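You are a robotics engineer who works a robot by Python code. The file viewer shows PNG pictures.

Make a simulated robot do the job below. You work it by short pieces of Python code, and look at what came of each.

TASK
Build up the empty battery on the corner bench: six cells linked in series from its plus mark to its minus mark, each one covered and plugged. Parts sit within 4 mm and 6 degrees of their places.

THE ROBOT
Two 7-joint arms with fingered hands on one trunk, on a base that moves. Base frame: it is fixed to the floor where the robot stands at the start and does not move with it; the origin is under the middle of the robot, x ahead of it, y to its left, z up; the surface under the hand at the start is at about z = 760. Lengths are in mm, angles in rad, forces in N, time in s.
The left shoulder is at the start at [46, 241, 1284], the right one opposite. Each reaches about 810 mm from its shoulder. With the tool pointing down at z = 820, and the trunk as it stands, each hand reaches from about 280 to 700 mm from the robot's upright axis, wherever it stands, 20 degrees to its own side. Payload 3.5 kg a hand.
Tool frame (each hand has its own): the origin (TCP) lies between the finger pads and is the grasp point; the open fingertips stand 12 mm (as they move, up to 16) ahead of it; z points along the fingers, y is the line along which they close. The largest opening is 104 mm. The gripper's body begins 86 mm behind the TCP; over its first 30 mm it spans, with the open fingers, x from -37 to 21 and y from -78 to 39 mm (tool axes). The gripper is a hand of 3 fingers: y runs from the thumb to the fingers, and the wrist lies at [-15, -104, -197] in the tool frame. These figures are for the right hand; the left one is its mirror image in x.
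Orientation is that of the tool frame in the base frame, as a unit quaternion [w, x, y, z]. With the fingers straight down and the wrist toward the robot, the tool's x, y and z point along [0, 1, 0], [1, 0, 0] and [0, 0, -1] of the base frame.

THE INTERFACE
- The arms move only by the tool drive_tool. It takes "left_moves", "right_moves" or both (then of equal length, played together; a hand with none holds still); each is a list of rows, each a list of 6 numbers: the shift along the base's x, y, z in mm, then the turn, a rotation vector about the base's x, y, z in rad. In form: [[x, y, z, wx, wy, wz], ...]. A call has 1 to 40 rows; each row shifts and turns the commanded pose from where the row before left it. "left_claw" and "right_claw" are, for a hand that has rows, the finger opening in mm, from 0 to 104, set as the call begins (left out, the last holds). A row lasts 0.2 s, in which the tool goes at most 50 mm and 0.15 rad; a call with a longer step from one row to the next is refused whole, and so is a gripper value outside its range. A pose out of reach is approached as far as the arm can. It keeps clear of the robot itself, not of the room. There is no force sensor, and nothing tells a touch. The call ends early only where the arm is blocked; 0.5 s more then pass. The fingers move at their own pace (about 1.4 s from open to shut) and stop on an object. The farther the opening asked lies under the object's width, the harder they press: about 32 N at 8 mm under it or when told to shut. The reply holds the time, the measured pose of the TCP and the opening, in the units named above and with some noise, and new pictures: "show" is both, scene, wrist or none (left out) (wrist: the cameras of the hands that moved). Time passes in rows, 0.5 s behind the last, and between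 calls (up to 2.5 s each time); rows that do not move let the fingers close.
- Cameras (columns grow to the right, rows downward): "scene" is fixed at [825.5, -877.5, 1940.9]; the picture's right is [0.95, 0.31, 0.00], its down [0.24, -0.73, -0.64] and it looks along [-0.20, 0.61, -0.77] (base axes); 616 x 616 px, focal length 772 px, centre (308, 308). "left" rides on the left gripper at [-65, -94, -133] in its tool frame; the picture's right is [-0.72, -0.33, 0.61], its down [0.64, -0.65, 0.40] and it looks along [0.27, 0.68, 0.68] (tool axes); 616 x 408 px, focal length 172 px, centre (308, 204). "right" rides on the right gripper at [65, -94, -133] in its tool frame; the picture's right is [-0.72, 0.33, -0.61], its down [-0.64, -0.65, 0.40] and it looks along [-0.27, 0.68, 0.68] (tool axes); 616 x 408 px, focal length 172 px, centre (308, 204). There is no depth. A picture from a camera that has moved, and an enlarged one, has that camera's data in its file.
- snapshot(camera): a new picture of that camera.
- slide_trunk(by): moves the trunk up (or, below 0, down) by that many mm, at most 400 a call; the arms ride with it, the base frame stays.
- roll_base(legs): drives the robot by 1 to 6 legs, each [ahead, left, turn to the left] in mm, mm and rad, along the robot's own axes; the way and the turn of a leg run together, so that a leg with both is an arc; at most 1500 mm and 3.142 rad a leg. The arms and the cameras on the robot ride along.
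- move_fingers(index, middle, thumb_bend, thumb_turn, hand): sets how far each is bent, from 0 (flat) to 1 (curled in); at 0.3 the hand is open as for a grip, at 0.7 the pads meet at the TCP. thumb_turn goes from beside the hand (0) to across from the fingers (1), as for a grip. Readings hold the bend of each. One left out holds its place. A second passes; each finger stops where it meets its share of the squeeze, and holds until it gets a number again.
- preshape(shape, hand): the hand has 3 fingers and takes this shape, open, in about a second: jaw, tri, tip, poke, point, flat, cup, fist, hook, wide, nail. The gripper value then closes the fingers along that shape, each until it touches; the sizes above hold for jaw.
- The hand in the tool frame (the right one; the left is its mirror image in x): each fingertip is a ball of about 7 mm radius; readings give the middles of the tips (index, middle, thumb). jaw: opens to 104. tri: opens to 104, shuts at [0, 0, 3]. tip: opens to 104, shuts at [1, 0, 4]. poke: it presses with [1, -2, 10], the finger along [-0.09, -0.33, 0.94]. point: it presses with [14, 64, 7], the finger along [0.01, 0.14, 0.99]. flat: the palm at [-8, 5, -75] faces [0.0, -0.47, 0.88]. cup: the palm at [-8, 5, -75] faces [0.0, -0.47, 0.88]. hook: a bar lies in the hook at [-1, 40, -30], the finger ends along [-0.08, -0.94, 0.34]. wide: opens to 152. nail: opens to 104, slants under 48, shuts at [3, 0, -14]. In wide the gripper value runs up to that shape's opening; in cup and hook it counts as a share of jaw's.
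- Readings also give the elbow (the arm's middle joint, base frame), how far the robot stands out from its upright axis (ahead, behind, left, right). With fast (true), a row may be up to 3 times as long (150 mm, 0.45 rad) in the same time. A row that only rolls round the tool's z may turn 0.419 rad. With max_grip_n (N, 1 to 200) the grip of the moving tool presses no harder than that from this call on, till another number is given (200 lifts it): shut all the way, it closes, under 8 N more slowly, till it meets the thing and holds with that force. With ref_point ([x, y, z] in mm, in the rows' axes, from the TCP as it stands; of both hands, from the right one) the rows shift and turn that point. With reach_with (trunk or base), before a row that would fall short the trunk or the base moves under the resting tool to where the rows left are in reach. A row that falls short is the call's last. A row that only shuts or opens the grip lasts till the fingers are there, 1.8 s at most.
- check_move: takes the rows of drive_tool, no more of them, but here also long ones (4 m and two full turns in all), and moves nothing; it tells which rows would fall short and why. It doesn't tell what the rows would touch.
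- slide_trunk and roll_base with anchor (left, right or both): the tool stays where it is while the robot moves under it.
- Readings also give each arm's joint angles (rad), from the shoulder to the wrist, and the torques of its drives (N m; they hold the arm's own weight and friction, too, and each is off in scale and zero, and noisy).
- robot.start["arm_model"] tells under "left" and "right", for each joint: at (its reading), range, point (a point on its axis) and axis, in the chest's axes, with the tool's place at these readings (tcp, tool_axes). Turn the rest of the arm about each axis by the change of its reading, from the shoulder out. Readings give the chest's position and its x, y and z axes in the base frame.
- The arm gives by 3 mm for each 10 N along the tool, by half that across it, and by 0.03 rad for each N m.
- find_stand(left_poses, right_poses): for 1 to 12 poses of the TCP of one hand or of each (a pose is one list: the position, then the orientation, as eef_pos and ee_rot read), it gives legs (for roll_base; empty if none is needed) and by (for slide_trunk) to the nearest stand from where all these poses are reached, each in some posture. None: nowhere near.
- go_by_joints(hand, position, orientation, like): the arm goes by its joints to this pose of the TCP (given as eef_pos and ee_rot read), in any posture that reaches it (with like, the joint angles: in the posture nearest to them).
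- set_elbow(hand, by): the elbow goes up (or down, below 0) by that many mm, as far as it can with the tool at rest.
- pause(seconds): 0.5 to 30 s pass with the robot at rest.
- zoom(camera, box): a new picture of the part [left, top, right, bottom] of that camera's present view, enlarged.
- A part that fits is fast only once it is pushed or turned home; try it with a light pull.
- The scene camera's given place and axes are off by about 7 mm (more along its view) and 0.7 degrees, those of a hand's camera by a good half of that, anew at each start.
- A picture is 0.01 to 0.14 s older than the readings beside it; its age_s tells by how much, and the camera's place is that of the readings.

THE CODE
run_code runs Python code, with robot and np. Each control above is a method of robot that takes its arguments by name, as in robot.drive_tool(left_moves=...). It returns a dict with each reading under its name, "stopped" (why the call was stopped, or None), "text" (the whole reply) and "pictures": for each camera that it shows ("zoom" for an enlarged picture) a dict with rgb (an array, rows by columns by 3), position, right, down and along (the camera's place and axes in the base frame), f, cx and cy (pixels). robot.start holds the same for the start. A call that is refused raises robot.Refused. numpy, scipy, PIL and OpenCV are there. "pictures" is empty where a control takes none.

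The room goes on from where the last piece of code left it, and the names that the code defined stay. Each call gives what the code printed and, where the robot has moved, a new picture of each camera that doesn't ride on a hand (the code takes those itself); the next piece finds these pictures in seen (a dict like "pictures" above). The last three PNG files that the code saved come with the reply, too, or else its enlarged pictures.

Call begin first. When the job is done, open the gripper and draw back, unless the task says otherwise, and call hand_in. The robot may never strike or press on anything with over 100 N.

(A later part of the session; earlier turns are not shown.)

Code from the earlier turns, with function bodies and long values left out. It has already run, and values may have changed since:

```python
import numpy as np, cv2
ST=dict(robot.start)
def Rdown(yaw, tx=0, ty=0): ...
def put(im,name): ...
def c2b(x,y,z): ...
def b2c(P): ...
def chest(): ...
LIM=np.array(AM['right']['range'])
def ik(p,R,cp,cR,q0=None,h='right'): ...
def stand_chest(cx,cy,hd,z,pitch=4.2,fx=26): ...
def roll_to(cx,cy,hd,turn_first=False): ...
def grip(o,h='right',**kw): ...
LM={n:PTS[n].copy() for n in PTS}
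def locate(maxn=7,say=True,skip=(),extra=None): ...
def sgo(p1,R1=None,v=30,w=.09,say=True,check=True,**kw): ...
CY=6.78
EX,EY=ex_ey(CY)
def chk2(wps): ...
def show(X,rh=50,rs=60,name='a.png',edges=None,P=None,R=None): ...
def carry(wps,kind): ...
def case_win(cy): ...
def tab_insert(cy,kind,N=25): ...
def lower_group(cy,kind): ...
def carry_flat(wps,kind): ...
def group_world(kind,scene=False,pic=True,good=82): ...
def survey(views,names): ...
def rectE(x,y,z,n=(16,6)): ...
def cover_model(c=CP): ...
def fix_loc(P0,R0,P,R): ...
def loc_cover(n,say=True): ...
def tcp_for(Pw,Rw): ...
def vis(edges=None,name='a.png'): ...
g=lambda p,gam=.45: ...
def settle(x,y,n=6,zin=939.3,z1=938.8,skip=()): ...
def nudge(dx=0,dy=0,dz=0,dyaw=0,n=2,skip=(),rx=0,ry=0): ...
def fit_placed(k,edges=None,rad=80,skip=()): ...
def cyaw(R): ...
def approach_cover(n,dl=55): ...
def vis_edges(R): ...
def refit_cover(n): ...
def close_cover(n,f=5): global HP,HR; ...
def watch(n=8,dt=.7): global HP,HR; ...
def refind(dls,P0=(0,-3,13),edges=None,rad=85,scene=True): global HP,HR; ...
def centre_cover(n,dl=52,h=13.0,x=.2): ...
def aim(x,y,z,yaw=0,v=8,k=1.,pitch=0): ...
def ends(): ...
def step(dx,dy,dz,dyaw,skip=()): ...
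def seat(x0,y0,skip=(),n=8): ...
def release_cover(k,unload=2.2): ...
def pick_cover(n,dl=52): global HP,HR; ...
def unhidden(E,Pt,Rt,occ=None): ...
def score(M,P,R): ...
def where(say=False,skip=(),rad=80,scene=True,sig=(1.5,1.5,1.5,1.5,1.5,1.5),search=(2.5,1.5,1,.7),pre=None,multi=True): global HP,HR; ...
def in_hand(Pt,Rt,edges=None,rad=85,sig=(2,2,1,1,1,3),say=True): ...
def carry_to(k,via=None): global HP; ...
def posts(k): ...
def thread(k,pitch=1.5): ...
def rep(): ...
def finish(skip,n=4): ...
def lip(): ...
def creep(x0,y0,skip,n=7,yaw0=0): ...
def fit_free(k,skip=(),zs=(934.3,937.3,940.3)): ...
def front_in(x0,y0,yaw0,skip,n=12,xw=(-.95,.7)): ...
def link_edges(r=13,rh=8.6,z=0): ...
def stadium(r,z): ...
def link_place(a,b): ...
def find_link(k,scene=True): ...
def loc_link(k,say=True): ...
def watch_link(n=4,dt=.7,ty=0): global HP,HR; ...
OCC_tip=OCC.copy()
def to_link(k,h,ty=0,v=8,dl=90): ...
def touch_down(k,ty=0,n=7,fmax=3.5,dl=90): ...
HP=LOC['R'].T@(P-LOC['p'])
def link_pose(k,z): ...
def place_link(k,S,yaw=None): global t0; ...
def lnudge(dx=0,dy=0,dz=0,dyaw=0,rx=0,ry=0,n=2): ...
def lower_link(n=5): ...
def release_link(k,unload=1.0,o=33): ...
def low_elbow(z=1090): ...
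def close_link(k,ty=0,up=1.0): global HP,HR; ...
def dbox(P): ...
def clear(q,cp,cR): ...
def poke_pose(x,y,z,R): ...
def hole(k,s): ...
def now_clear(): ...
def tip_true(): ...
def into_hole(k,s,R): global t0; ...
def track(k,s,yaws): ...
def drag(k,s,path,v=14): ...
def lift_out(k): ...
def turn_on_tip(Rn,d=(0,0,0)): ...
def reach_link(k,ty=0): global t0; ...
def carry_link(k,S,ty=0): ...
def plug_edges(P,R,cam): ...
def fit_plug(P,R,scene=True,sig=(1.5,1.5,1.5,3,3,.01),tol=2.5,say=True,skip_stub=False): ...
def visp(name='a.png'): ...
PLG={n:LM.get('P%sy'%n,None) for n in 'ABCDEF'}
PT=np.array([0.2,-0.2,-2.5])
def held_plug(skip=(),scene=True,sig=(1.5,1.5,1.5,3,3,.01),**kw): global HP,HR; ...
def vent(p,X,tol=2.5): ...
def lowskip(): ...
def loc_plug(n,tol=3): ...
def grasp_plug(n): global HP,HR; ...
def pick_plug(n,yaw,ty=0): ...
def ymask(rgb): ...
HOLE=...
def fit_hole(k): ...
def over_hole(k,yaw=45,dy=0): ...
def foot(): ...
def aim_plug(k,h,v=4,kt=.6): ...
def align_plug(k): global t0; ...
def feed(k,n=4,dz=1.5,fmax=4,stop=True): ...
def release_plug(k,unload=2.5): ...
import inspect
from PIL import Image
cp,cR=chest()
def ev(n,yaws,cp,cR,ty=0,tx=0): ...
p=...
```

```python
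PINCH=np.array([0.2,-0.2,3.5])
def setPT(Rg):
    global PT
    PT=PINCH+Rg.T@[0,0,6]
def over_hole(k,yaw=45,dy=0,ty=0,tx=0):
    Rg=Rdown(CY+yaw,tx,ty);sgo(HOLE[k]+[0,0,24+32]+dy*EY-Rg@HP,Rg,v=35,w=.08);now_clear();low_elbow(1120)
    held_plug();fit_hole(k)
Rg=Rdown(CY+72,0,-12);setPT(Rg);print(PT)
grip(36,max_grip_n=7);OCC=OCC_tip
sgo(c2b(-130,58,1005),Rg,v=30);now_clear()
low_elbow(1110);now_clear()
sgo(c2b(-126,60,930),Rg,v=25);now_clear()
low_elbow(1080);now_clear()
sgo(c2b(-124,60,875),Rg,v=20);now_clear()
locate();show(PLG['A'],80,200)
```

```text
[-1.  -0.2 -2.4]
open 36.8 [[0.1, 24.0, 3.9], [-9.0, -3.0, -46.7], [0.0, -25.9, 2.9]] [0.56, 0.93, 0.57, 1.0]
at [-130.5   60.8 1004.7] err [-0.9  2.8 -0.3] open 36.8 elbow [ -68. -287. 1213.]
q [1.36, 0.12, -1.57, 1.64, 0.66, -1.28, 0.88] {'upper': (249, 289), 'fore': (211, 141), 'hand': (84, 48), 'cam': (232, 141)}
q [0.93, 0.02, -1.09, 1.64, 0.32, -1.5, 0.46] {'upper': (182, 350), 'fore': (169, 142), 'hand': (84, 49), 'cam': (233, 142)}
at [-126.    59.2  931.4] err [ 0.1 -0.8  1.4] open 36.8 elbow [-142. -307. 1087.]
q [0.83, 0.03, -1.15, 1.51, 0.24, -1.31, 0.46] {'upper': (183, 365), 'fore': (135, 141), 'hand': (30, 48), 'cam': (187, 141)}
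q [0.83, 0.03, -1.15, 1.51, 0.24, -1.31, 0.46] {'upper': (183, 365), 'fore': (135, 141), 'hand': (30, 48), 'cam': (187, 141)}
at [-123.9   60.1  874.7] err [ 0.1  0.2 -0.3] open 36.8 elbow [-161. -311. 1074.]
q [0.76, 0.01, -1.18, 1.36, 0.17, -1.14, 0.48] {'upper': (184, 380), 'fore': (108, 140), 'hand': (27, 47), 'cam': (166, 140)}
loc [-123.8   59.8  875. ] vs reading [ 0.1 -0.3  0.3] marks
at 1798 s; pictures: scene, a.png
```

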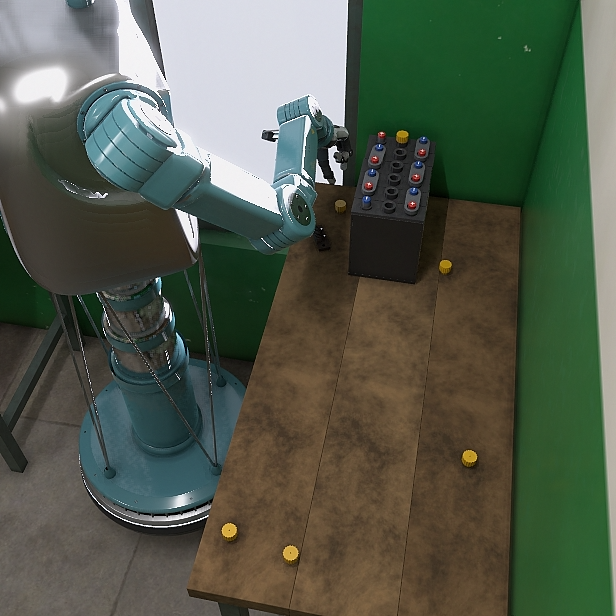

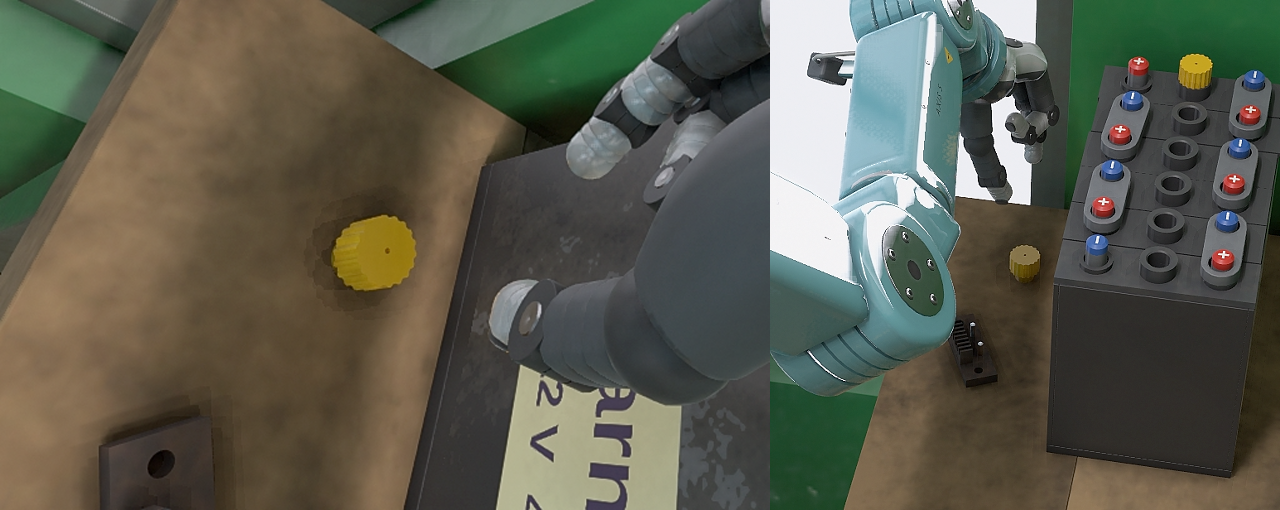

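```python
pick_plug('A',72,ty=-12)
```

```text
at [-114.6   54.5  824.9] err [-0.3 -0.7 -0.9] open 36.8 elbow [-167. -310. 1064.]
q [0.72, 0.0, -1.19, 1.2, 0.14, -0.98, 0.47] {'upper': (186, 390), 'fore': (73, 145), 'hand': (17, 52), 'cam': (150, 145)}
plug in tool [15.   7.9 38.4] shift [ 0.9 -1.1  0. ] n 0
plug in tool [ 2.9 -0.  15.9] shift [ 0.5 -2.2  0. ] n 0
q [0.84, -0.06, -1.47, 0.96, 0.22, -0.79, 0.69] {'upper': (173, 385), 'fore': (60, 135), 'hand': (19, 42), 'cam': (153, 134)}
plug in tool [-0.7 -0.1 -1.9] shift [-0.4 -1.7  0. ] n 0
open 29.3 [[0.1, 22.5, 4.5], [-8.6, -3.7, -46.5], [0.7, -21.2, 2.8]] [0.58, 0.93, 0.58, 1.0]
open 25.1 [[0.4, 17.0, 2.8], [-9.2, -3.6, -49.5], [0.7, -20.0, 2.1]] [0.63, 0.95, 0.6, 1.0]
open 24.1 [[1.2, 15.9, 3.3], [-9.4, -3.7, -53.0], [1.1, -16.4, 2.6]] [0.63, 0.97, 0.61, 1.0]
open 22.2 [[1.2, 15.9, 3.3], [-9.1, -4.0, -56.8], [0.2, -18.0, 2.3]] [0.63, 0.99, 0.62, 1.0]
  plug top [-118.58, 63.51, 784.52] foot [-118.36, 64.3, 760.53] tilt [-0.5 -1.9] vents 2 score 55/128
     HP [ 0.2 -1.4 -1.6] [1.2, 15.9, 3.3] [0.2, -18.0, 2.3]
  plug top [-119.17, 63.61, 797.59] foot [-118.87, 63.94, 773.59] tilt [-0.7 -0.8] vents 2 score 83/128
     HP [-0.2 -0.7 -1.7] [1.2, 15.9, 3.3] [0.2, -18.0, 2.3]
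  plug top [-119.42, 63.71, 797.61] foot [-119.07, 64.05, 773.62] tilt [-0.8 -0.8] vents 2 score 78/128
     HP [-0.1 -0.7 -1.8] [1.2, 15.9, 3.3] [0.2, -18.0, 2.3]
at 1808 s; pictures: scene, a.png
```

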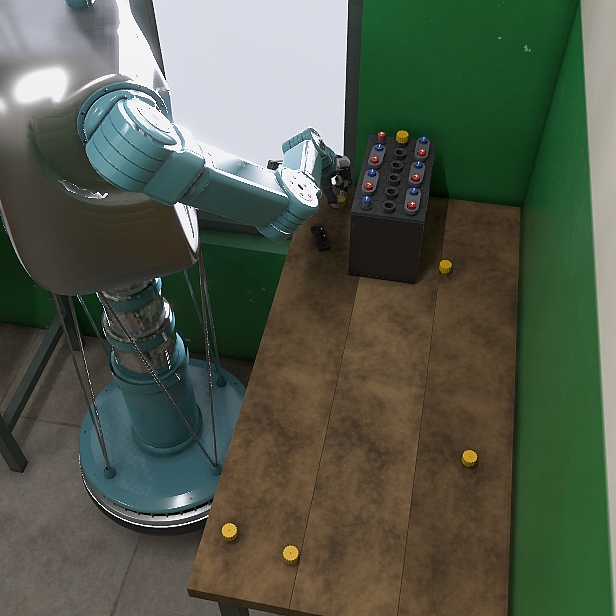

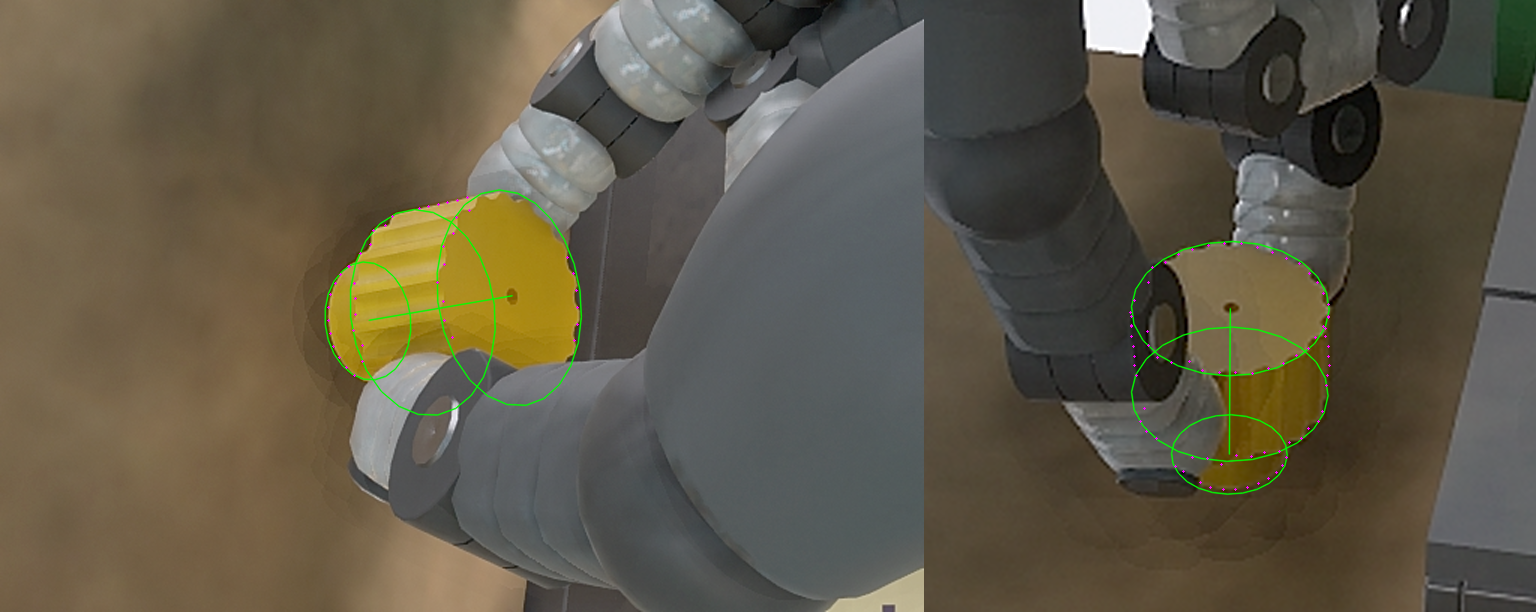

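```python
sgo(c2b(-125,60,880),v=25);now_clear()
sgo(c2b(-122,60,1005),v=30);now_clear()
over_hole(2,45,ty=-12)
visp()
```

```text
at [-124.3   59.8  879.7] err [ 0.7 -0.1 -0.3] open 22.2 elbow [-123. -303. 1106.]
q [0.94, 0.07, -1.41, 1.38, 0.31, -1.12, 0.68] {'upper': (186, 343), 'fore': (111, 140), 'hand': (26, 47), 'cam': (166, 140)}
at [-124.5   60.  1005. ] err [-2.5 -0.3  0. ] open 22.2 elbow [ -91. -292. 1152.]
q [1.11, 0.09, -1.28, 1.62, 0.49, -1.41, 0.63] {'upper': (206, 315), 'fore': (185, 140), 'hand': (82, 47), 'cam': (229, 140)}
at [   3.8   61.1 1001.6] err [2.4 0.9 1. ] open 22.2 elbow [ -96. -274. 1173.]
q [1.18, 0.03, -1.2, 1.21, 0.4, -1.41, 0.79] {'upper': (211, 316), 'fore': (182, 103), 'hand': (65, 42), 'cam': (161, 72)}
  plug top [2.53, 60.16, 1002.59] foot [2.76, 60.47, 978.59] tilt [-0.5 -0.8] vents 2 score 88/132
     HP [-0.6  0.1 -0.6] [1.2, 15.9, 3.3] [0.8, -16.3, 3.0]
hole 2 [0.49, 59.67, 945.92] moved [-0.2 -0.5 -0.4] score 90 132
at 1815 s; pictures: scene, b.png, a.png
```

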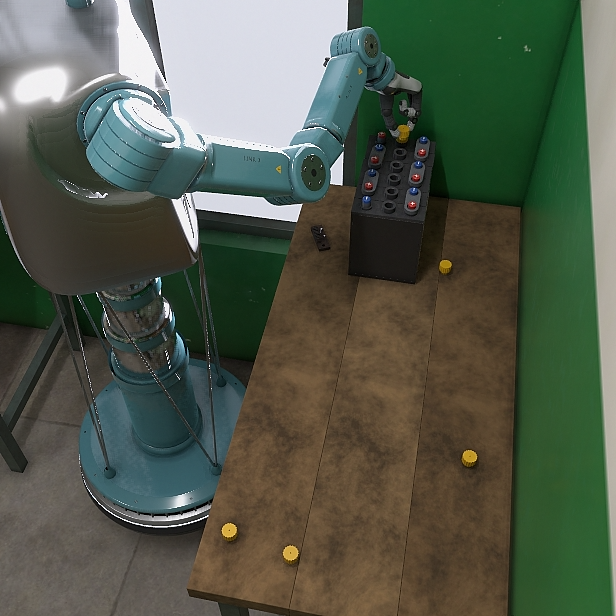

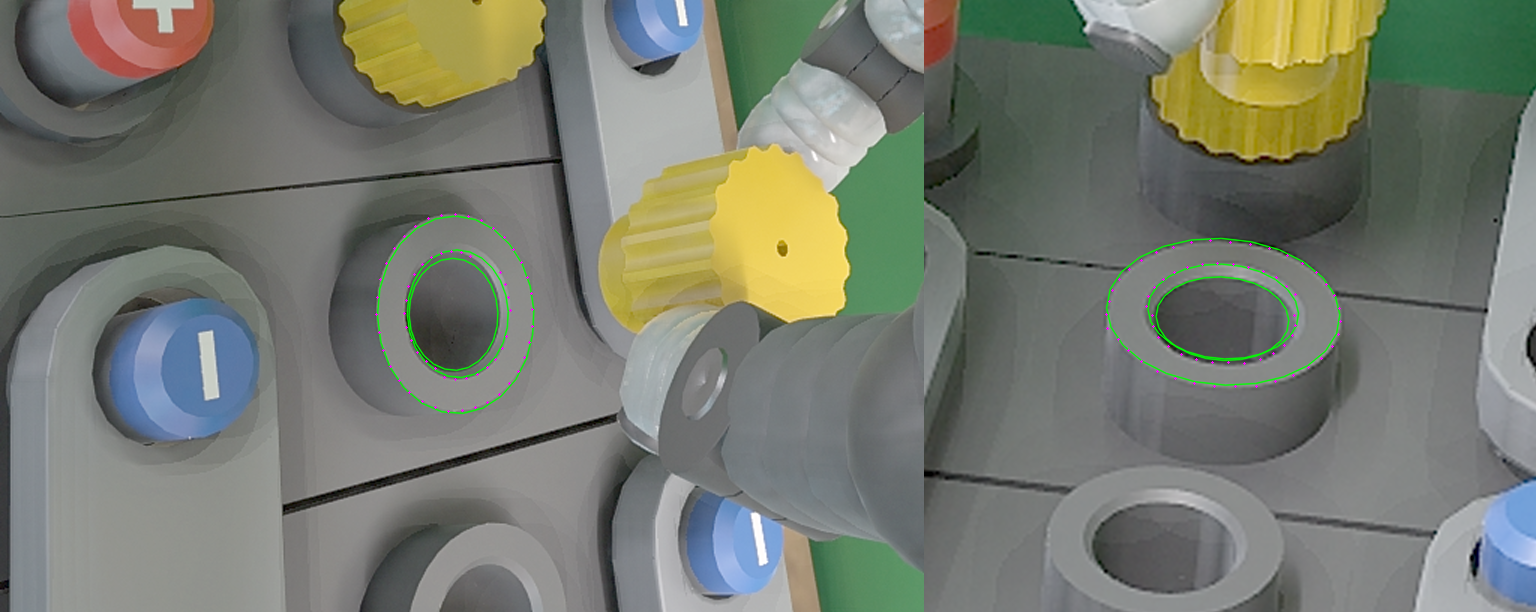

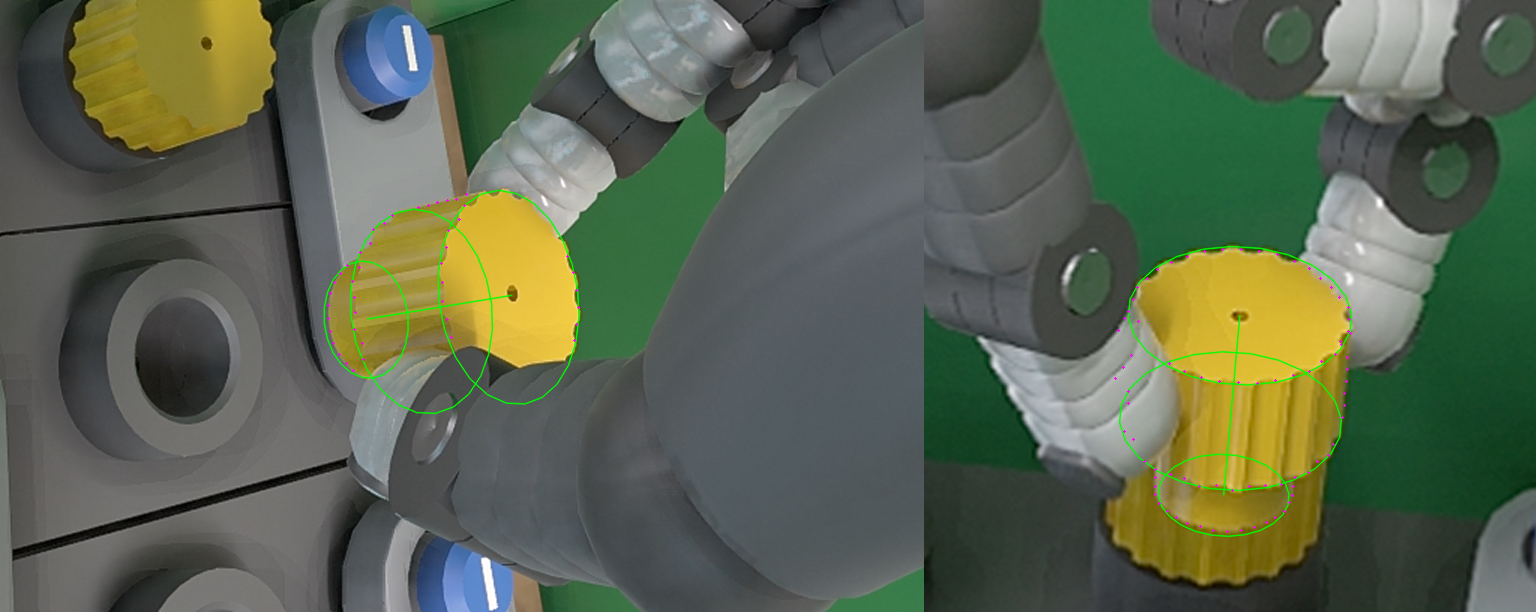

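```python
align_plug(2);feed(2,12,dz=1.5,fmax=4)
```

```text
plug top [0.77, 58.16, 978.81] foot [0.88, 58.33, 954.81] tilt [-0.3 -0.4] vents 2 score 77/128
     HP [-1.2  0.3 -0.6] [1.2, 15.9, 3.3] [-1.5, -16.8, 3.1]
     foot-hole [ 0.4 -1.3  8.9]
  plug top [0.91, 59.85, 972.85] foot [0.26, 59.29, 948.87] tilt [1.6 1.3] vents 2 score 83/133
     HP [-0.8  1.  -0.1] [0.6, 17.4, 3.4] [-0.2, -16.3, 3.0]
     foot-hole [-0.2 -0.4  3. ]
  plug top [0.93, 60.81, 970.51] foot [0.31, 60.25, 946.53] tilt [1.5 1.3] vents 2 score 89/133
     HP [-0.8  1.  -0.1] [0.6, 17.4, 3.4] [-0.2, -16.3, 3.0]
     foot-hole [-0.2  0.6  0.6] F [ 0.2  0.1 -0.3]
  plug top [0.87, 59.99, 969.82] foot [0.08, 59.1, 945.85] tilt [1.9 2.1] vents 2 score 76/104
     HP [-0.8  1.  -0.1] [0.6, 17.4, 3.4] [-0.2, -16.3, 3.0]
     foot-hole [-0.4 -0.6 -0.1] F [-0.3 -0.1  0.1]
  plug top [1.06, 60.69, 967.92] foot [0.36, 59.82, 943.95] tilt [1.7 2.1] vents 2 score 78/104
     HP [-0.8  1.  -0.1] [0.6, 17.4, 3.4] [-0.2, -16.3, 3.0]
     foot-hole [-0.1  0.1 -2. ] F [-0.3 -0.   0.6]
  plug top [1.09, 60.66, 966.49] foot [0.24, 59.63, 942.52] tilt [2.  2.5] vents 2 score 78/104
     HP [-0.7  1.  -0.1] [0.6, 17.4, 3.4] [-0.2, -16.3, 3.0]
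     foot-hole [-0.2 -0.  -3.4] F [ 0.2 -0.1 -0.3]
  plug top [1.09, 60.62, 964.95] foot [0.32, 59.6, 940.98] tilt [1.8 2.4] vents 2 score 75/104
     HP [-0.7  0.9 -0. ] [-0.2, 17.0, 3.7] [-0.2, -16.3, 3.0]
     foot-hole [-0.2 -0.1 -4.9] F [ 0.4  0.1 -0.5]
  plug top [1.19, 60.57, 962.55] foot [0.41, 59.57, 938.58] tilt [1.9 2.4] vents 2 score 77/104
     HP [-0.7  0.9 -0.1] [-0.2, 17.0, 3.7] [-0.2, -16.3, 3.0]
     foot-hole [-0.1 -0.1 -7.3] F [-0.2 -0.1 -0. ]
  plug top [1.4, 60.6, 961.23] foot [0.65, 59.55, 937.26] tilt [1.8 2.5] vents 2 score 77/104
     HP [-0.7  0.9  0. ] [-0.2, 17.0, 3.7] [-0.2, -16.3, 3.0]
     foot-hole [ 0.2 -0.1 -8.7] F [ 0.2  0.1 -0.4]
  plug top [0.96, 59.71, 960.42] foot [0.48, 58.92, 936.43] tilt [1.1 1.9] vents 2 score 82/102
     HP [-0.8 -0.1 -0.6] [-0.7, 16.5, 3.9] [0.0, -16.8, 3.5]
     foot-hole [-0.  -0.8 -9.5] F [ 0.3  0.2 -0.4]
  plug top [0.9, 59.81, 959.63] foot [0.56, 59.34, 935.63] tilt [0.8 1.1] vents 2 score 82/102
     HP [-1.2 -0.1 -0.2] [-0.7, 16.5, 3.9] [0.0, -16.8, 3.5]
     foot-hole [  0.1  -0.3 -10.3] F [ 0.2 -0.3  2.4]
  plug top [0.63, 59.86, 959.59] foot [0.81, 60.04, 935.6] tilt [-0.4 -0.4] vents 2 score 79/102
     HP [-1.3 -0.4 -0.7] [-0.7, 16.5, 3.9] [0.0, -16.8, 3.5]
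     foot-hole [  0.3   0.4 -10.3] F [ 0.5 -0.   3.7]
  plug top [0.59, 59.84, 959.59] foot [0.93, 60.08, 935.59] tilt [-0.8 -0.6] vents 2 score 77/101
     HP [-1.7 -0.8 -1.6] [0.3, 14.9, 3.7] [0.9, -18.2, 3.0]
     foot-hole [  0.4   0.4 -10.3] F [ 0.3 -1.2  6.5]
at 1831 s; pictures: scene, a.png
```

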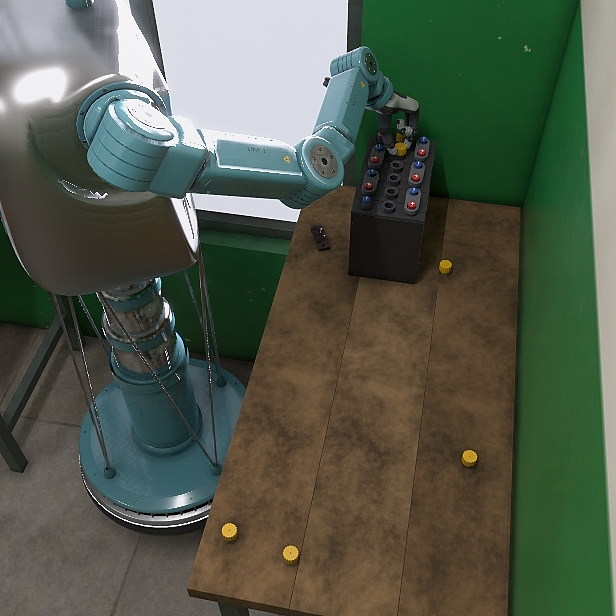

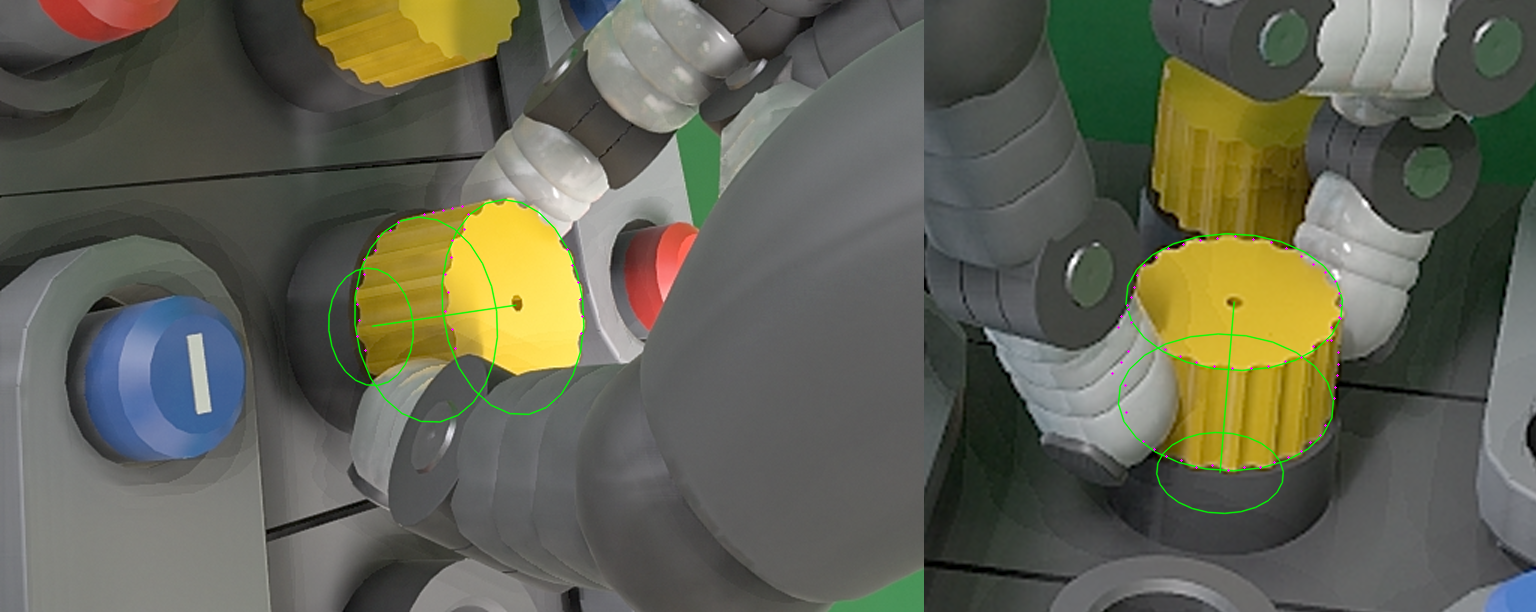

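```python
release_plug(2)
for st in [(-468,-248,82,1298),(-468,-248,70,1298),(-468,-300,70,1298),(-468,-248,60,1298),(-468,-350,60,1298)]:
    print(st);cp,cR=stand_chest(*st)
    for ty in (0,12): ev('B',(70,85,100),cp,cR,ty=ty)
```

```text
open 24.4 [[-0.5, 19.2, 4.0], [-8.8, -2.1, -58.7], [-1.1, -20.3, 3.5]] [0.6, 1.0, 0.61, 1.0]
open 31.3 [[-0.5, 23.4, 3.2], [-9.6, -4.5, -48.7], [0.0, -22.7, 3.8]] [0.58, 0.94, 0.58, 1.0]
at [   0.    37.4 1001.6] err [-0.7  0.7 -0.9] open 31.4 elbow [ -98. -292. 1147.]
  plug top [0.63, 59.75, 959.58] foot [0.42, 60.05, 935.58] tilt [ 0.5 -0.7] vents 2 score 106/140
fit x [-0.14, -0.42, 0.23, -0.12, -0.31, -0.53] inliers 142/328 med 0.25
2 at [0.61, 60.12, 934.13] rpy [0.07, -0.58, -0.69]
(-468, -248, 82, 1298)
B 70 ok [-0.49, 0.51, 0.59, 1.54, 1.02, -0.73, -0.49] [ -80. -373. 1068.] {'upper': (219, 301), 'fore': (22, 126), 'hand': (2, 116), 'cam': (2, 232)}
B 85 ok [-0.45, 0.57, 0.6, 1.42, 1.28, -0.84, -0.91] [ -64. -362. 1072.] {'upper': (211, 285), 'fore': (39, 99), 'hand': (15, 99), 'cam': (27, 210)}
B 100 ok [-0.39, 0.63, 0.58, 1.29, 1.43, -0.99, -1.25] [ -46. -345. 1076.] {'upper': (198, 267), 'fore': (55, 72), 'hand': (24, 72), 'cam': (46, 181)}
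B 70 ok [-0.42, 0.55, 0.64, 1.35, 1.33, -0.86, -0.7] [ -67. -357. 1067.] {'upper': (204, 288), 'fore': (53, 89), 'hand': (27, 89), 'cam': (13, 203)}
B 85 ok [-0.36, 0.64, 0.59, 1.2, 1.5, -1.01, -1.02] [ -42. -337. 1076.] {'upper': (191, 263), 'fore': (66, 59), 'hand': (36, 59), 'cam': (30, 179)}
B 100 ok [-0.27, 0.76, 0.46, 1.02, 1.63, -1.14, -1.29] [ -15. -312. 1090.] {'upper': (177, 236), 'fore': (72, 32), 'hand': (33, 32), 'cam': (47, 150)}
(-468, -248, 70, 1298)
B 70 ok [-0.25, 0.89, -0.04, 1.47, 0.99, -0.51, -0.11] [ -17. -398. 1107.] {'upper': (259, 238), 'fore': (22, 126), 'hand': (2, 116), 'cam': (2, 232)}
B 85 ok [-0.19, 0.89, -0.02, 1.36, 1.4, -0.61, -0.72] [ -14. -387. 1105.] {'upper': (249, 235), 'fore': (39, 99), 'hand': (15, 99), 'cam': (27, 210)}
B 100 ok [-0.08, 0.84, 0.03, 1.22, 1.54, -0.85, -1.16] [ -16. -366. 1093.] {'upper': (224, 237), 'fore': (57, 72), 'hand': (24, 72), 'cam': (46, 181)}
B 70 ok [-0.18, 0.8, 0.1, 1.29, 1.42, -0.68, -0.55] [ -28. -384. 1089.] {'upper': (239, 249), 'fore': (53, 89), 'hand': (27, 89), 'cam': (13, 203)}
B 85 ok [-0.04, 0.8, 0.09, 1.13, 1.56, -0.9, -0.94] [ -20. -357. 1086.] {'upper': (213, 241), 'fore': (69, 59), 'hand': (36, 59), 'cam': (30, 179)}
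B 100 ok [0.14, 0.81, -0.0, 0.93, 1.63, -1.1, -1.25] [  -7. -323. 1091.] {'upper': (186, 228), 'fore': (75, 32), 'hand': (33, 32), 'cam': (47, 150)}
(-468, -300, 70, 1298)
B 70 ok [-0.03, 0.85, -0.17, 1.39, 0.91, -0.57, -0.05] [ -13. -408. 1092.] {'upper': (262, 234), 'fore': (22, 126), 'hand': (2, 116), 'cam': (2, 232)}
B 85 ok [0.03, 0.85, -0.16, 1.27, 1.3, -0.64, -0.64] [  -9. -397. 1094.] {'upper': (252, 230), 'fore': (39, 99), 'hand': (15, 99), 'cam': (27, 210)}
B 100 ok [0.13, 0.81, -0.11, 1.12, 1.47, -0.85, -1.1] [ -10. -375. 1087.] {'upper': (229, 231), 'fore': (57, 72), 'hand': (24, 72), 'cam': (46, 181)}
B 70 ok [0.02, 0.81, -0.08, 1.21, 1.36, -0.67, -0.46] [ -17. -396. 1085.] {'upper': (248, 238), 'fore': (53, 89), 'hand': (27, 89), 'cam': (13, 203)}
B 85 ok [0.16, 0.77, -0.06, 1.02, 1.51, -0.89, -0.89] [ -13. -367. 1083.] {'upper': (220, 234), 'fore': (71, 59), 'hand': (36, 59), 'cam': (30, 179)}
B 100 ok [0.35, 0.75, -0.11, 0.78, 1.55, -1.1, -1.24] [  -5. -326. 1090.] {'upper': (189, 226), 'fore': (75, 32), 'hand': (33, 32), 'cam': (47, 150)}
(-468, -248, 60, 1298)
B 70 ok [0.11, 0.78, -0.26, 1.36, 0.94, -0.64, -0.22] [ -39. -400. 1078.] {'upper': (249, 260), 'fore': (22, 126), 'hand': (2, 116), 'cam': (2, 232)}
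B 85 ok [0.18, 0.77, -0.24, 1.24, 1.26, -0.74, -0.75] [ -33. -387. 1080.] {'upper': (237, 254), 'fore': (39, 99), 'hand': (15, 99), 'cam': (27, 210)}
B 100 ok [0.28, 0.74, -0.22, 1.08, 1.42, -0.93, -1.17] [ -28. -362. 1079.] {'upper': (215, 249), 'fore': (57, 72), 'hand': (24, 72), 'cam': (46, 181)}
B 70 ok [0.18, 0.74, -0.18, 1.18, 1.33, -0.75, -0.55] [ -38. -384. 1075.] {'upper': (232, 259), 'fore': (53, 89), 'hand': (27, 89), 'cam': (13, 203)}
B 85 ok [0.31, 0.71, -0.18, 0.98, 1.45, -0.96, -0.95] [ -29. -353. 1077.] {'upper': (205, 250), 'fore': (68, 59), 'hand': (36, 59), 'cam': (30, 179)}
B 100 ok [0.5, 0.67, -0.22, 0.72, 1.48, -1.16, -1.3] [ -16. -310. 1089.] {'upper': (175, 237), 'fore': (71, 32), 'hand': (33, 32), 'cam': (47, 150)}
(-468, -350, 60, 1298)
B 70 ok [0.45, 0.56, -0.35, 1.08, 0.8, -0.71, -0.25] [ -45. -402. 1064.] {'upper': (245, 266), 'fore': (22, 126), 'hand': (2, 116), 'cam': (2, 232)}
B 85 ok [0.52, 0.55, -0.34, 0.93, 1.1, -0.79, -0.76] [ -37. -387. 1073.] {'upper': (234, 258), 'fore': (39, 99), 'hand': (15, 99), 'cam': (27, 210)}
B 100 ok [0.65, 0.51, -0.31, 0.7, 1.27, -0.93, -1.22] [ -31. -355. 1088.] {'upper': (212, 252), 'fore': (57, 72), 'hand': (24, 72), 'cam': (46, 181)}
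B 70 ok [0.52, 0.55, -0.29, 0.87, 1.17, -0.77, -0.54] [ -38. -385. 1073.] {'upper': (233, 259), 'fore': (53, 89), 'hand': (27, 89), 'cam': (13, 203)}
B 85 ok [0.71, 0.49, -0.26, 0.54, 1.31, -0.94, -1.04] [ -28. -341. 1096.] {'upper': (204, 249), 'fore': (68, 59), 'hand': (36, 59), 'cam': (30, 179)}
B 100 BAD 25 [0.99, 0.41, -0.28, 0.03, 1.34, -1.08, -1.53] [ -19. -280. 1149.] {'upper': (194, 240), 'fore': (67, 51), 'hand': (13, 51), 'cam': (47, 169)}
at 1837 s; pictures: scene, b.png, a.png
```

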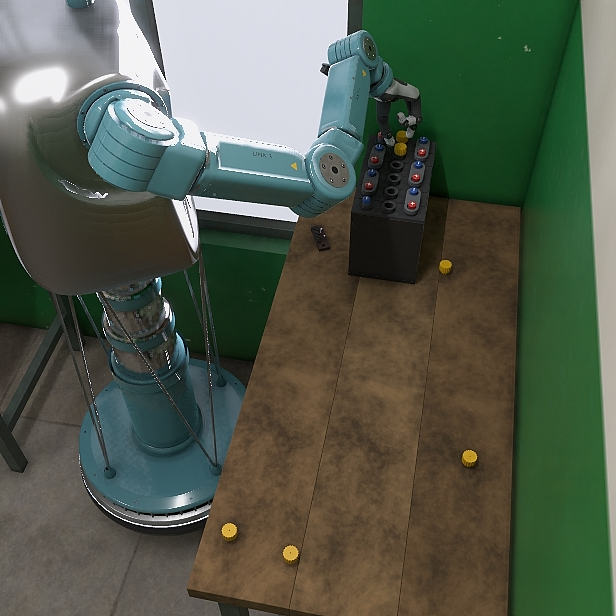

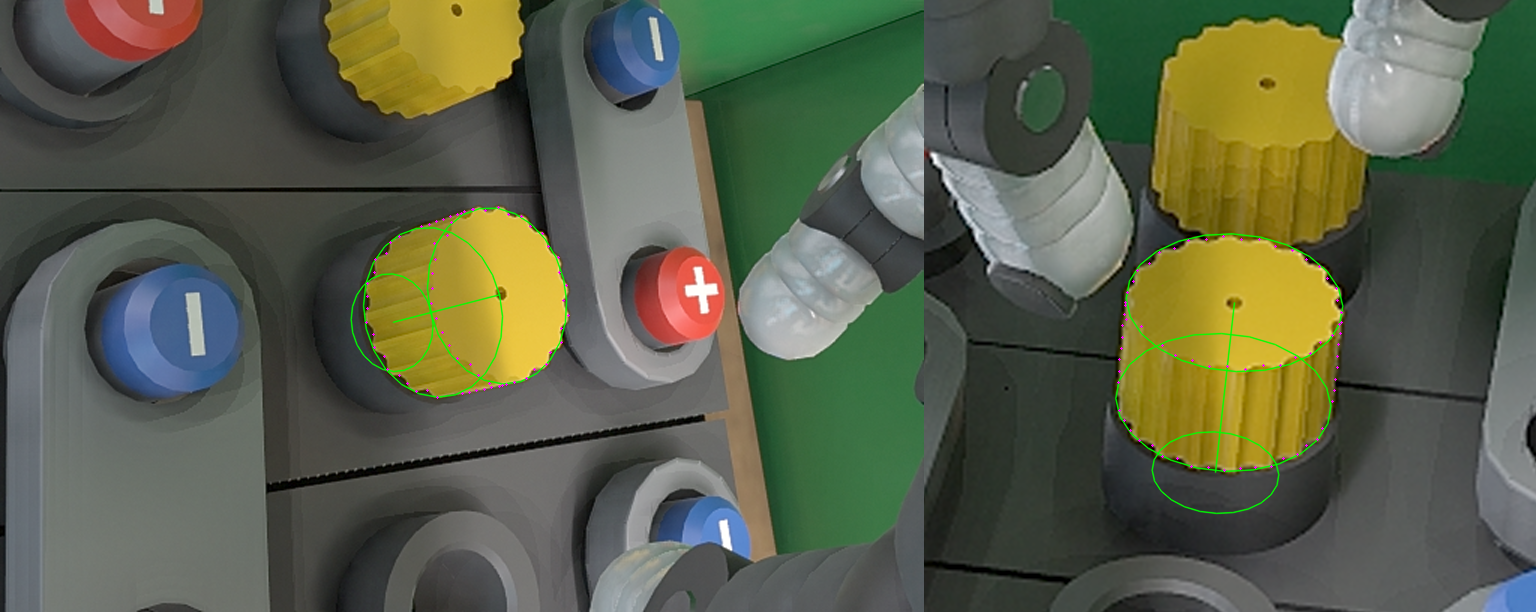

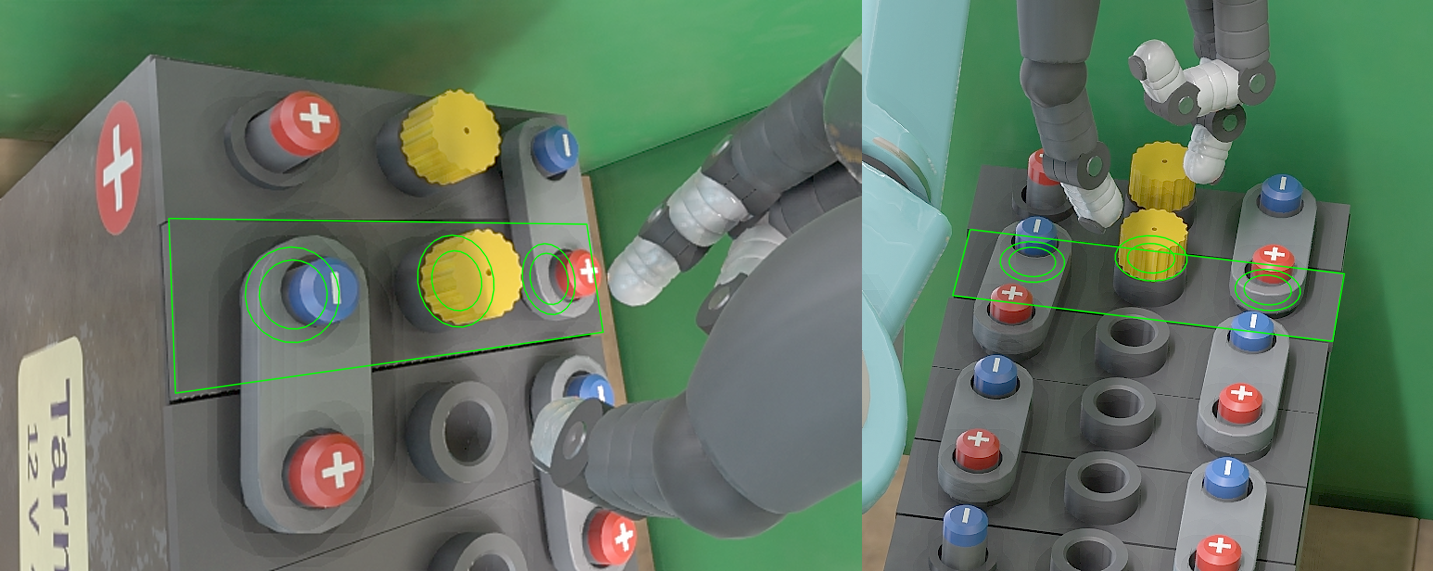

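```python
sgo(c2b(0,0,1045),v=30)
sgo(c2b(40,-400,1040),Rdown(CY+15),v=40);now_clear()
low_elbow(1130)
roll_to(-468,-248,62);now_clear()
print(chest()[0])
cp,cR=chest()
for ty in (0,6): ev('B',(80,88,95),cp,cR,ty=ty)
grip(36,max_grip_n=7)
p=robot.snapshot(camera='scene')['pictures']['scene'];put(p['rgb'],'a.png')
```

```text
at [   0.3    0.3 1044.1] err [ 0.3  0.3 -0.9] open 31.5 elbow [ -80. -316. 1152.]
at [  41.4 -401.2 1041.1] err [ 1.6 -1.   1.1] open 31.5 elbow [-139. -675. 1375.]
q [0.14, 1.87, -0.5, 2.4, 0.72, -0.89, 1.53] {'upper': (473, 358), 'fore': (380, 284), 'hand': (275, 190), 'cam': (304, 330)}
base [-470.8 -244.3] hd 62.1 R [  56.1 -115.3 1042.2] L [-736.8  -50.1  510.1]
q [2.34, 1.77, -2.45, 2.4, 0.78, -1.22, 1.13] {'upper': (364, 203), 'fore': (244, 210), 'hand': (107, 175), 'cam': (205, 264)}
[ 169.1   21.4 1298.8]
B 80 ok [0.09, 0.82, -0.23, 1.29, 1.22, -0.66, -0.59] [ -31. -391. 1087.] {'upper': (244, 252), 'fore': (33, 108), 'hand': (11, 108), 'cam': (20, 218)}
B 88 ok [0.13, 0.8, -0.2, 1.22, 1.35, -0.75, -0.85] [ -31. -381. 1085.] {'upper': (234, 252), 'fore': (43, 94), 'hand': (18, 94), 'cam': (32, 205)}
B 95 ok [0.18, 0.78, -0.19, 1.15, 1.42, -0.84, -1.05] [ -29. -370. 1083.] {'upper': (224, 250), 'fore': (51, 81), 'hand': (21, 81), 'cam': (40, 191)}
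B 80 ok [0.13, 0.78, -0.17, 1.19, 1.36, -0.76, -0.73] [ -33. -379. 1082.] {'upper': (231, 254), 'fore': (49, 88), 'hand': (24, 88), 'cam': (22, 203)}
B 88 ok [0.2, 0.76, -0.16, 1.1, 1.43, -0.87, -0.95] [ -30. -365. 1081.] {'upper': (218, 251), 'fore': (58, 73), 'hand': (28, 73), 'cam': (32, 189)}
B 95 ok [0.26, 0.75, -0.17, 1.01, 1.47, -0.97, -1.12] [ -26. -350. 1083.] {'upper': (205, 247), 'fore': (64, 61), 'hand': (32, 61), 'cam': (39, 176)}
open 35.8 [[-0.3, 24.4, 4.0], [-9.3, -3.4, -46.8], [0.0, -25.7, 2.7]] [0.56, 0.93, 0.56, 1.0]
at 1848 s; pictures: scene, a.png
```

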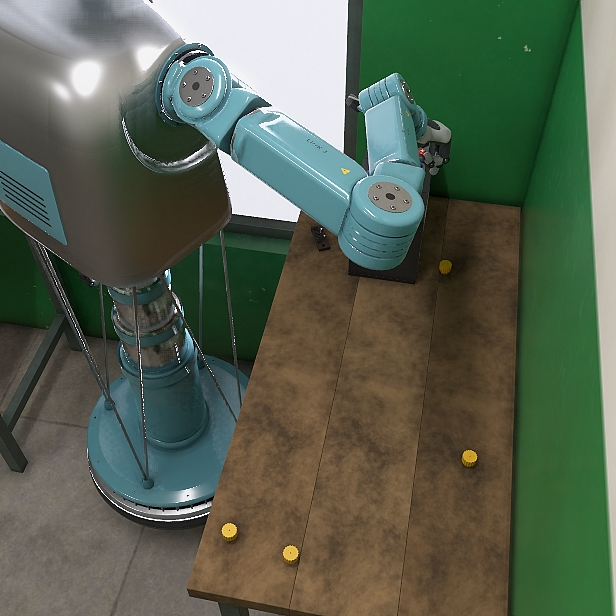

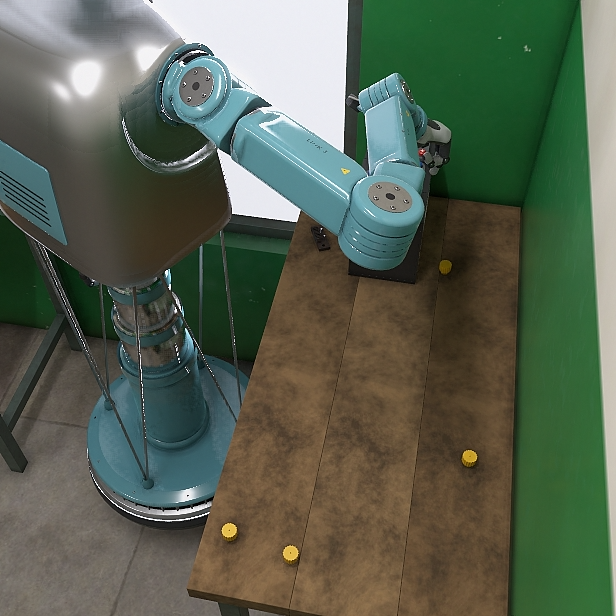

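```python
Rg=Rdown(CY+88,0,6);setPT(Rg)
sgo(c2b(128,-80,1020),Rdown(CY+60,0,3),v=25);now_clear()
low_elbow(1150);now_clear();print(b2c(ST['right_elbow']))
sgo(c2b(130,-82,985),Rg,v=25);now_clear()
low_elbow(1120);now_clear();print(b2c(ST['right_elbow']))
locate();show(PLG['B'],80,250)
```

```text
at [ 126.8  -81.5 1020.4] err [-1.  -1.7  0.4] open 35.6 elbow [  34. -449. 1282.]
q [2.11, 1.62, -2.31, 1.97, 1.13, -0.74, 0.6] {'upper': (365, 184), 'fore': (218, 133), 'hand': (105, 104), 'cam': (185, 234)}
q [2.11, 1.62, -2.31, 1.97, 1.13, -0.74, 0.6] {'upper': (365, 184), 'fore': (218, 133), 'hand': (105, 104), 'cam': (185, 234)}
[  34.4 -449.3 1282. ]
at [130.3 -81.6 983.3] err [ 0.2  0.5 -1.7] open 35.6 elbow [  48. -413. 1292.]
q [1.93, 1.48, -2.29, 1.63, 2.07, -0.61, -0.62] {'upper': (361, 171), 'fore': (201, 63), 'hand': (71, 63), 'cam': (164, 180)}
q [0.05, 1.27, -0.08, 1.63, 1.65, -0.95, -0.47] {'upper': (334, 191), 'fore': (201, 64), 'hand': (71, 64), 'cam': (164, 180)}
[  29.8 -428.8 1205.4]
loc [129.4 -82.4 983.8] vs reading [-0.7 -0.6  0.5] marks C6r:0.1 C5b:0.1 C6b:0.1 C4r:0.1 C5r:0.2 C4b:0.1 C3b:0.1
at 1856 s; pictures: scene, a.png
```

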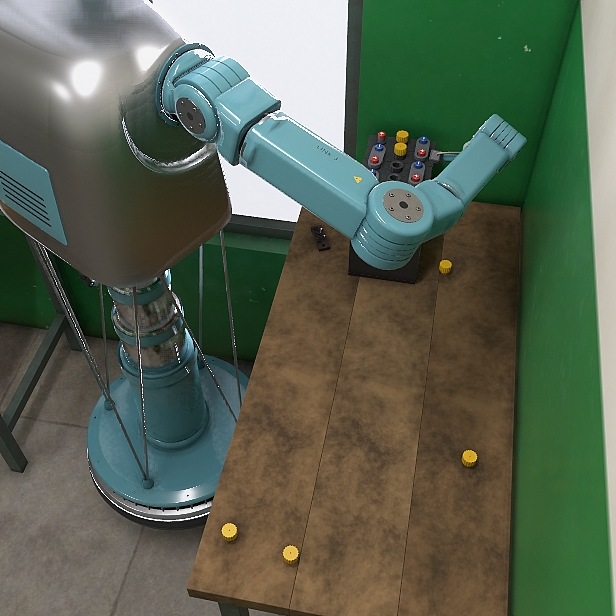

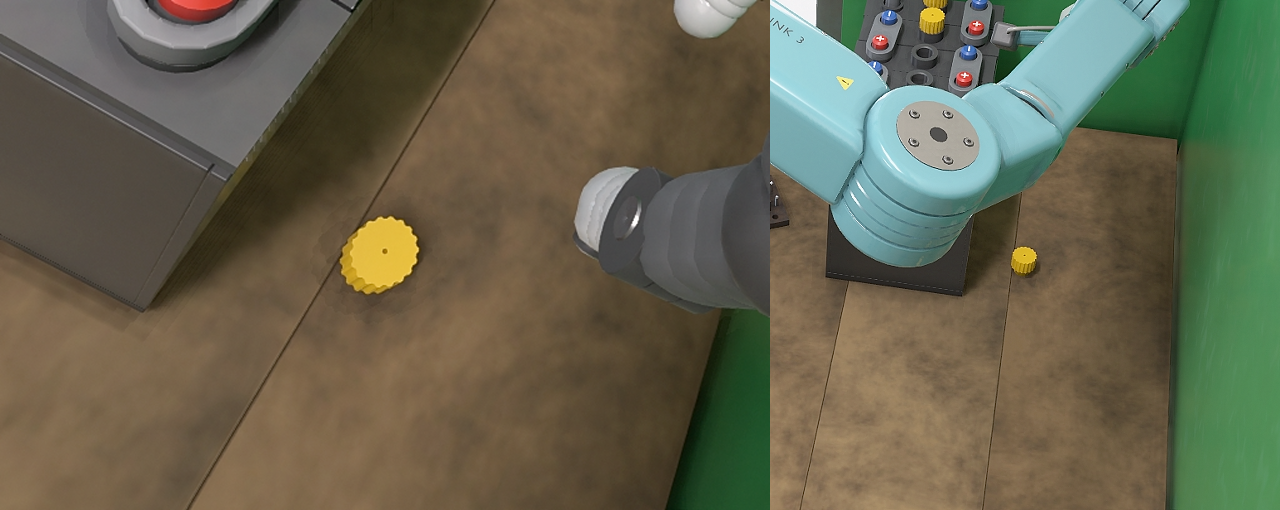

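```python
sgo(c2b(130,-82,915),Rg,v=25);now_clear()
low_elbow(1130);now_clear()
sgo(c2b(130,-82,850),Rg,v=20);now_clear()
locate();show(PLG['B'],80,200)
```

```text
at [129.9 -81.  915.1] err [-0.2  1.   0.1] open 35.6 elbow [  16. -421. 1167.]
q [0.07, 1.13, -0.16, 1.52, 1.57, -0.88, -0.58] {'upper': (309, 205), 'fore': (141, 67), 'hand': (42, 67), 'cam': (101, 183)}
q [0.05, 0.97, 0.04, 1.52, 1.41, -1.05, -0.6] {'upper': (282, 225), 'fore': (141, 67), 'hand': (42, 67), 'cam': (101, 183)}
at [130.3 -80.1 851.1] err [0.  1.9 1.1] open 35.6 elbow [ -19. -396. 1101.]
q [0.11, 0.86, -0.04, 1.34, 1.38, -0.98, -0.75] {'upper': (252, 239), 'fore': (95, 66), 'hand': (36, 66), 'cam': (51, 182)}
loc [129.7 -82.6 850.9] vs reading [-0.2 -2.5 -0.2] marks C6r:0.2 C5b:0.1 C4r:0.0 C3b:0.2 PBy:0.1 C2r:0.1
at 1860 s; pictures: scene, a.png
```

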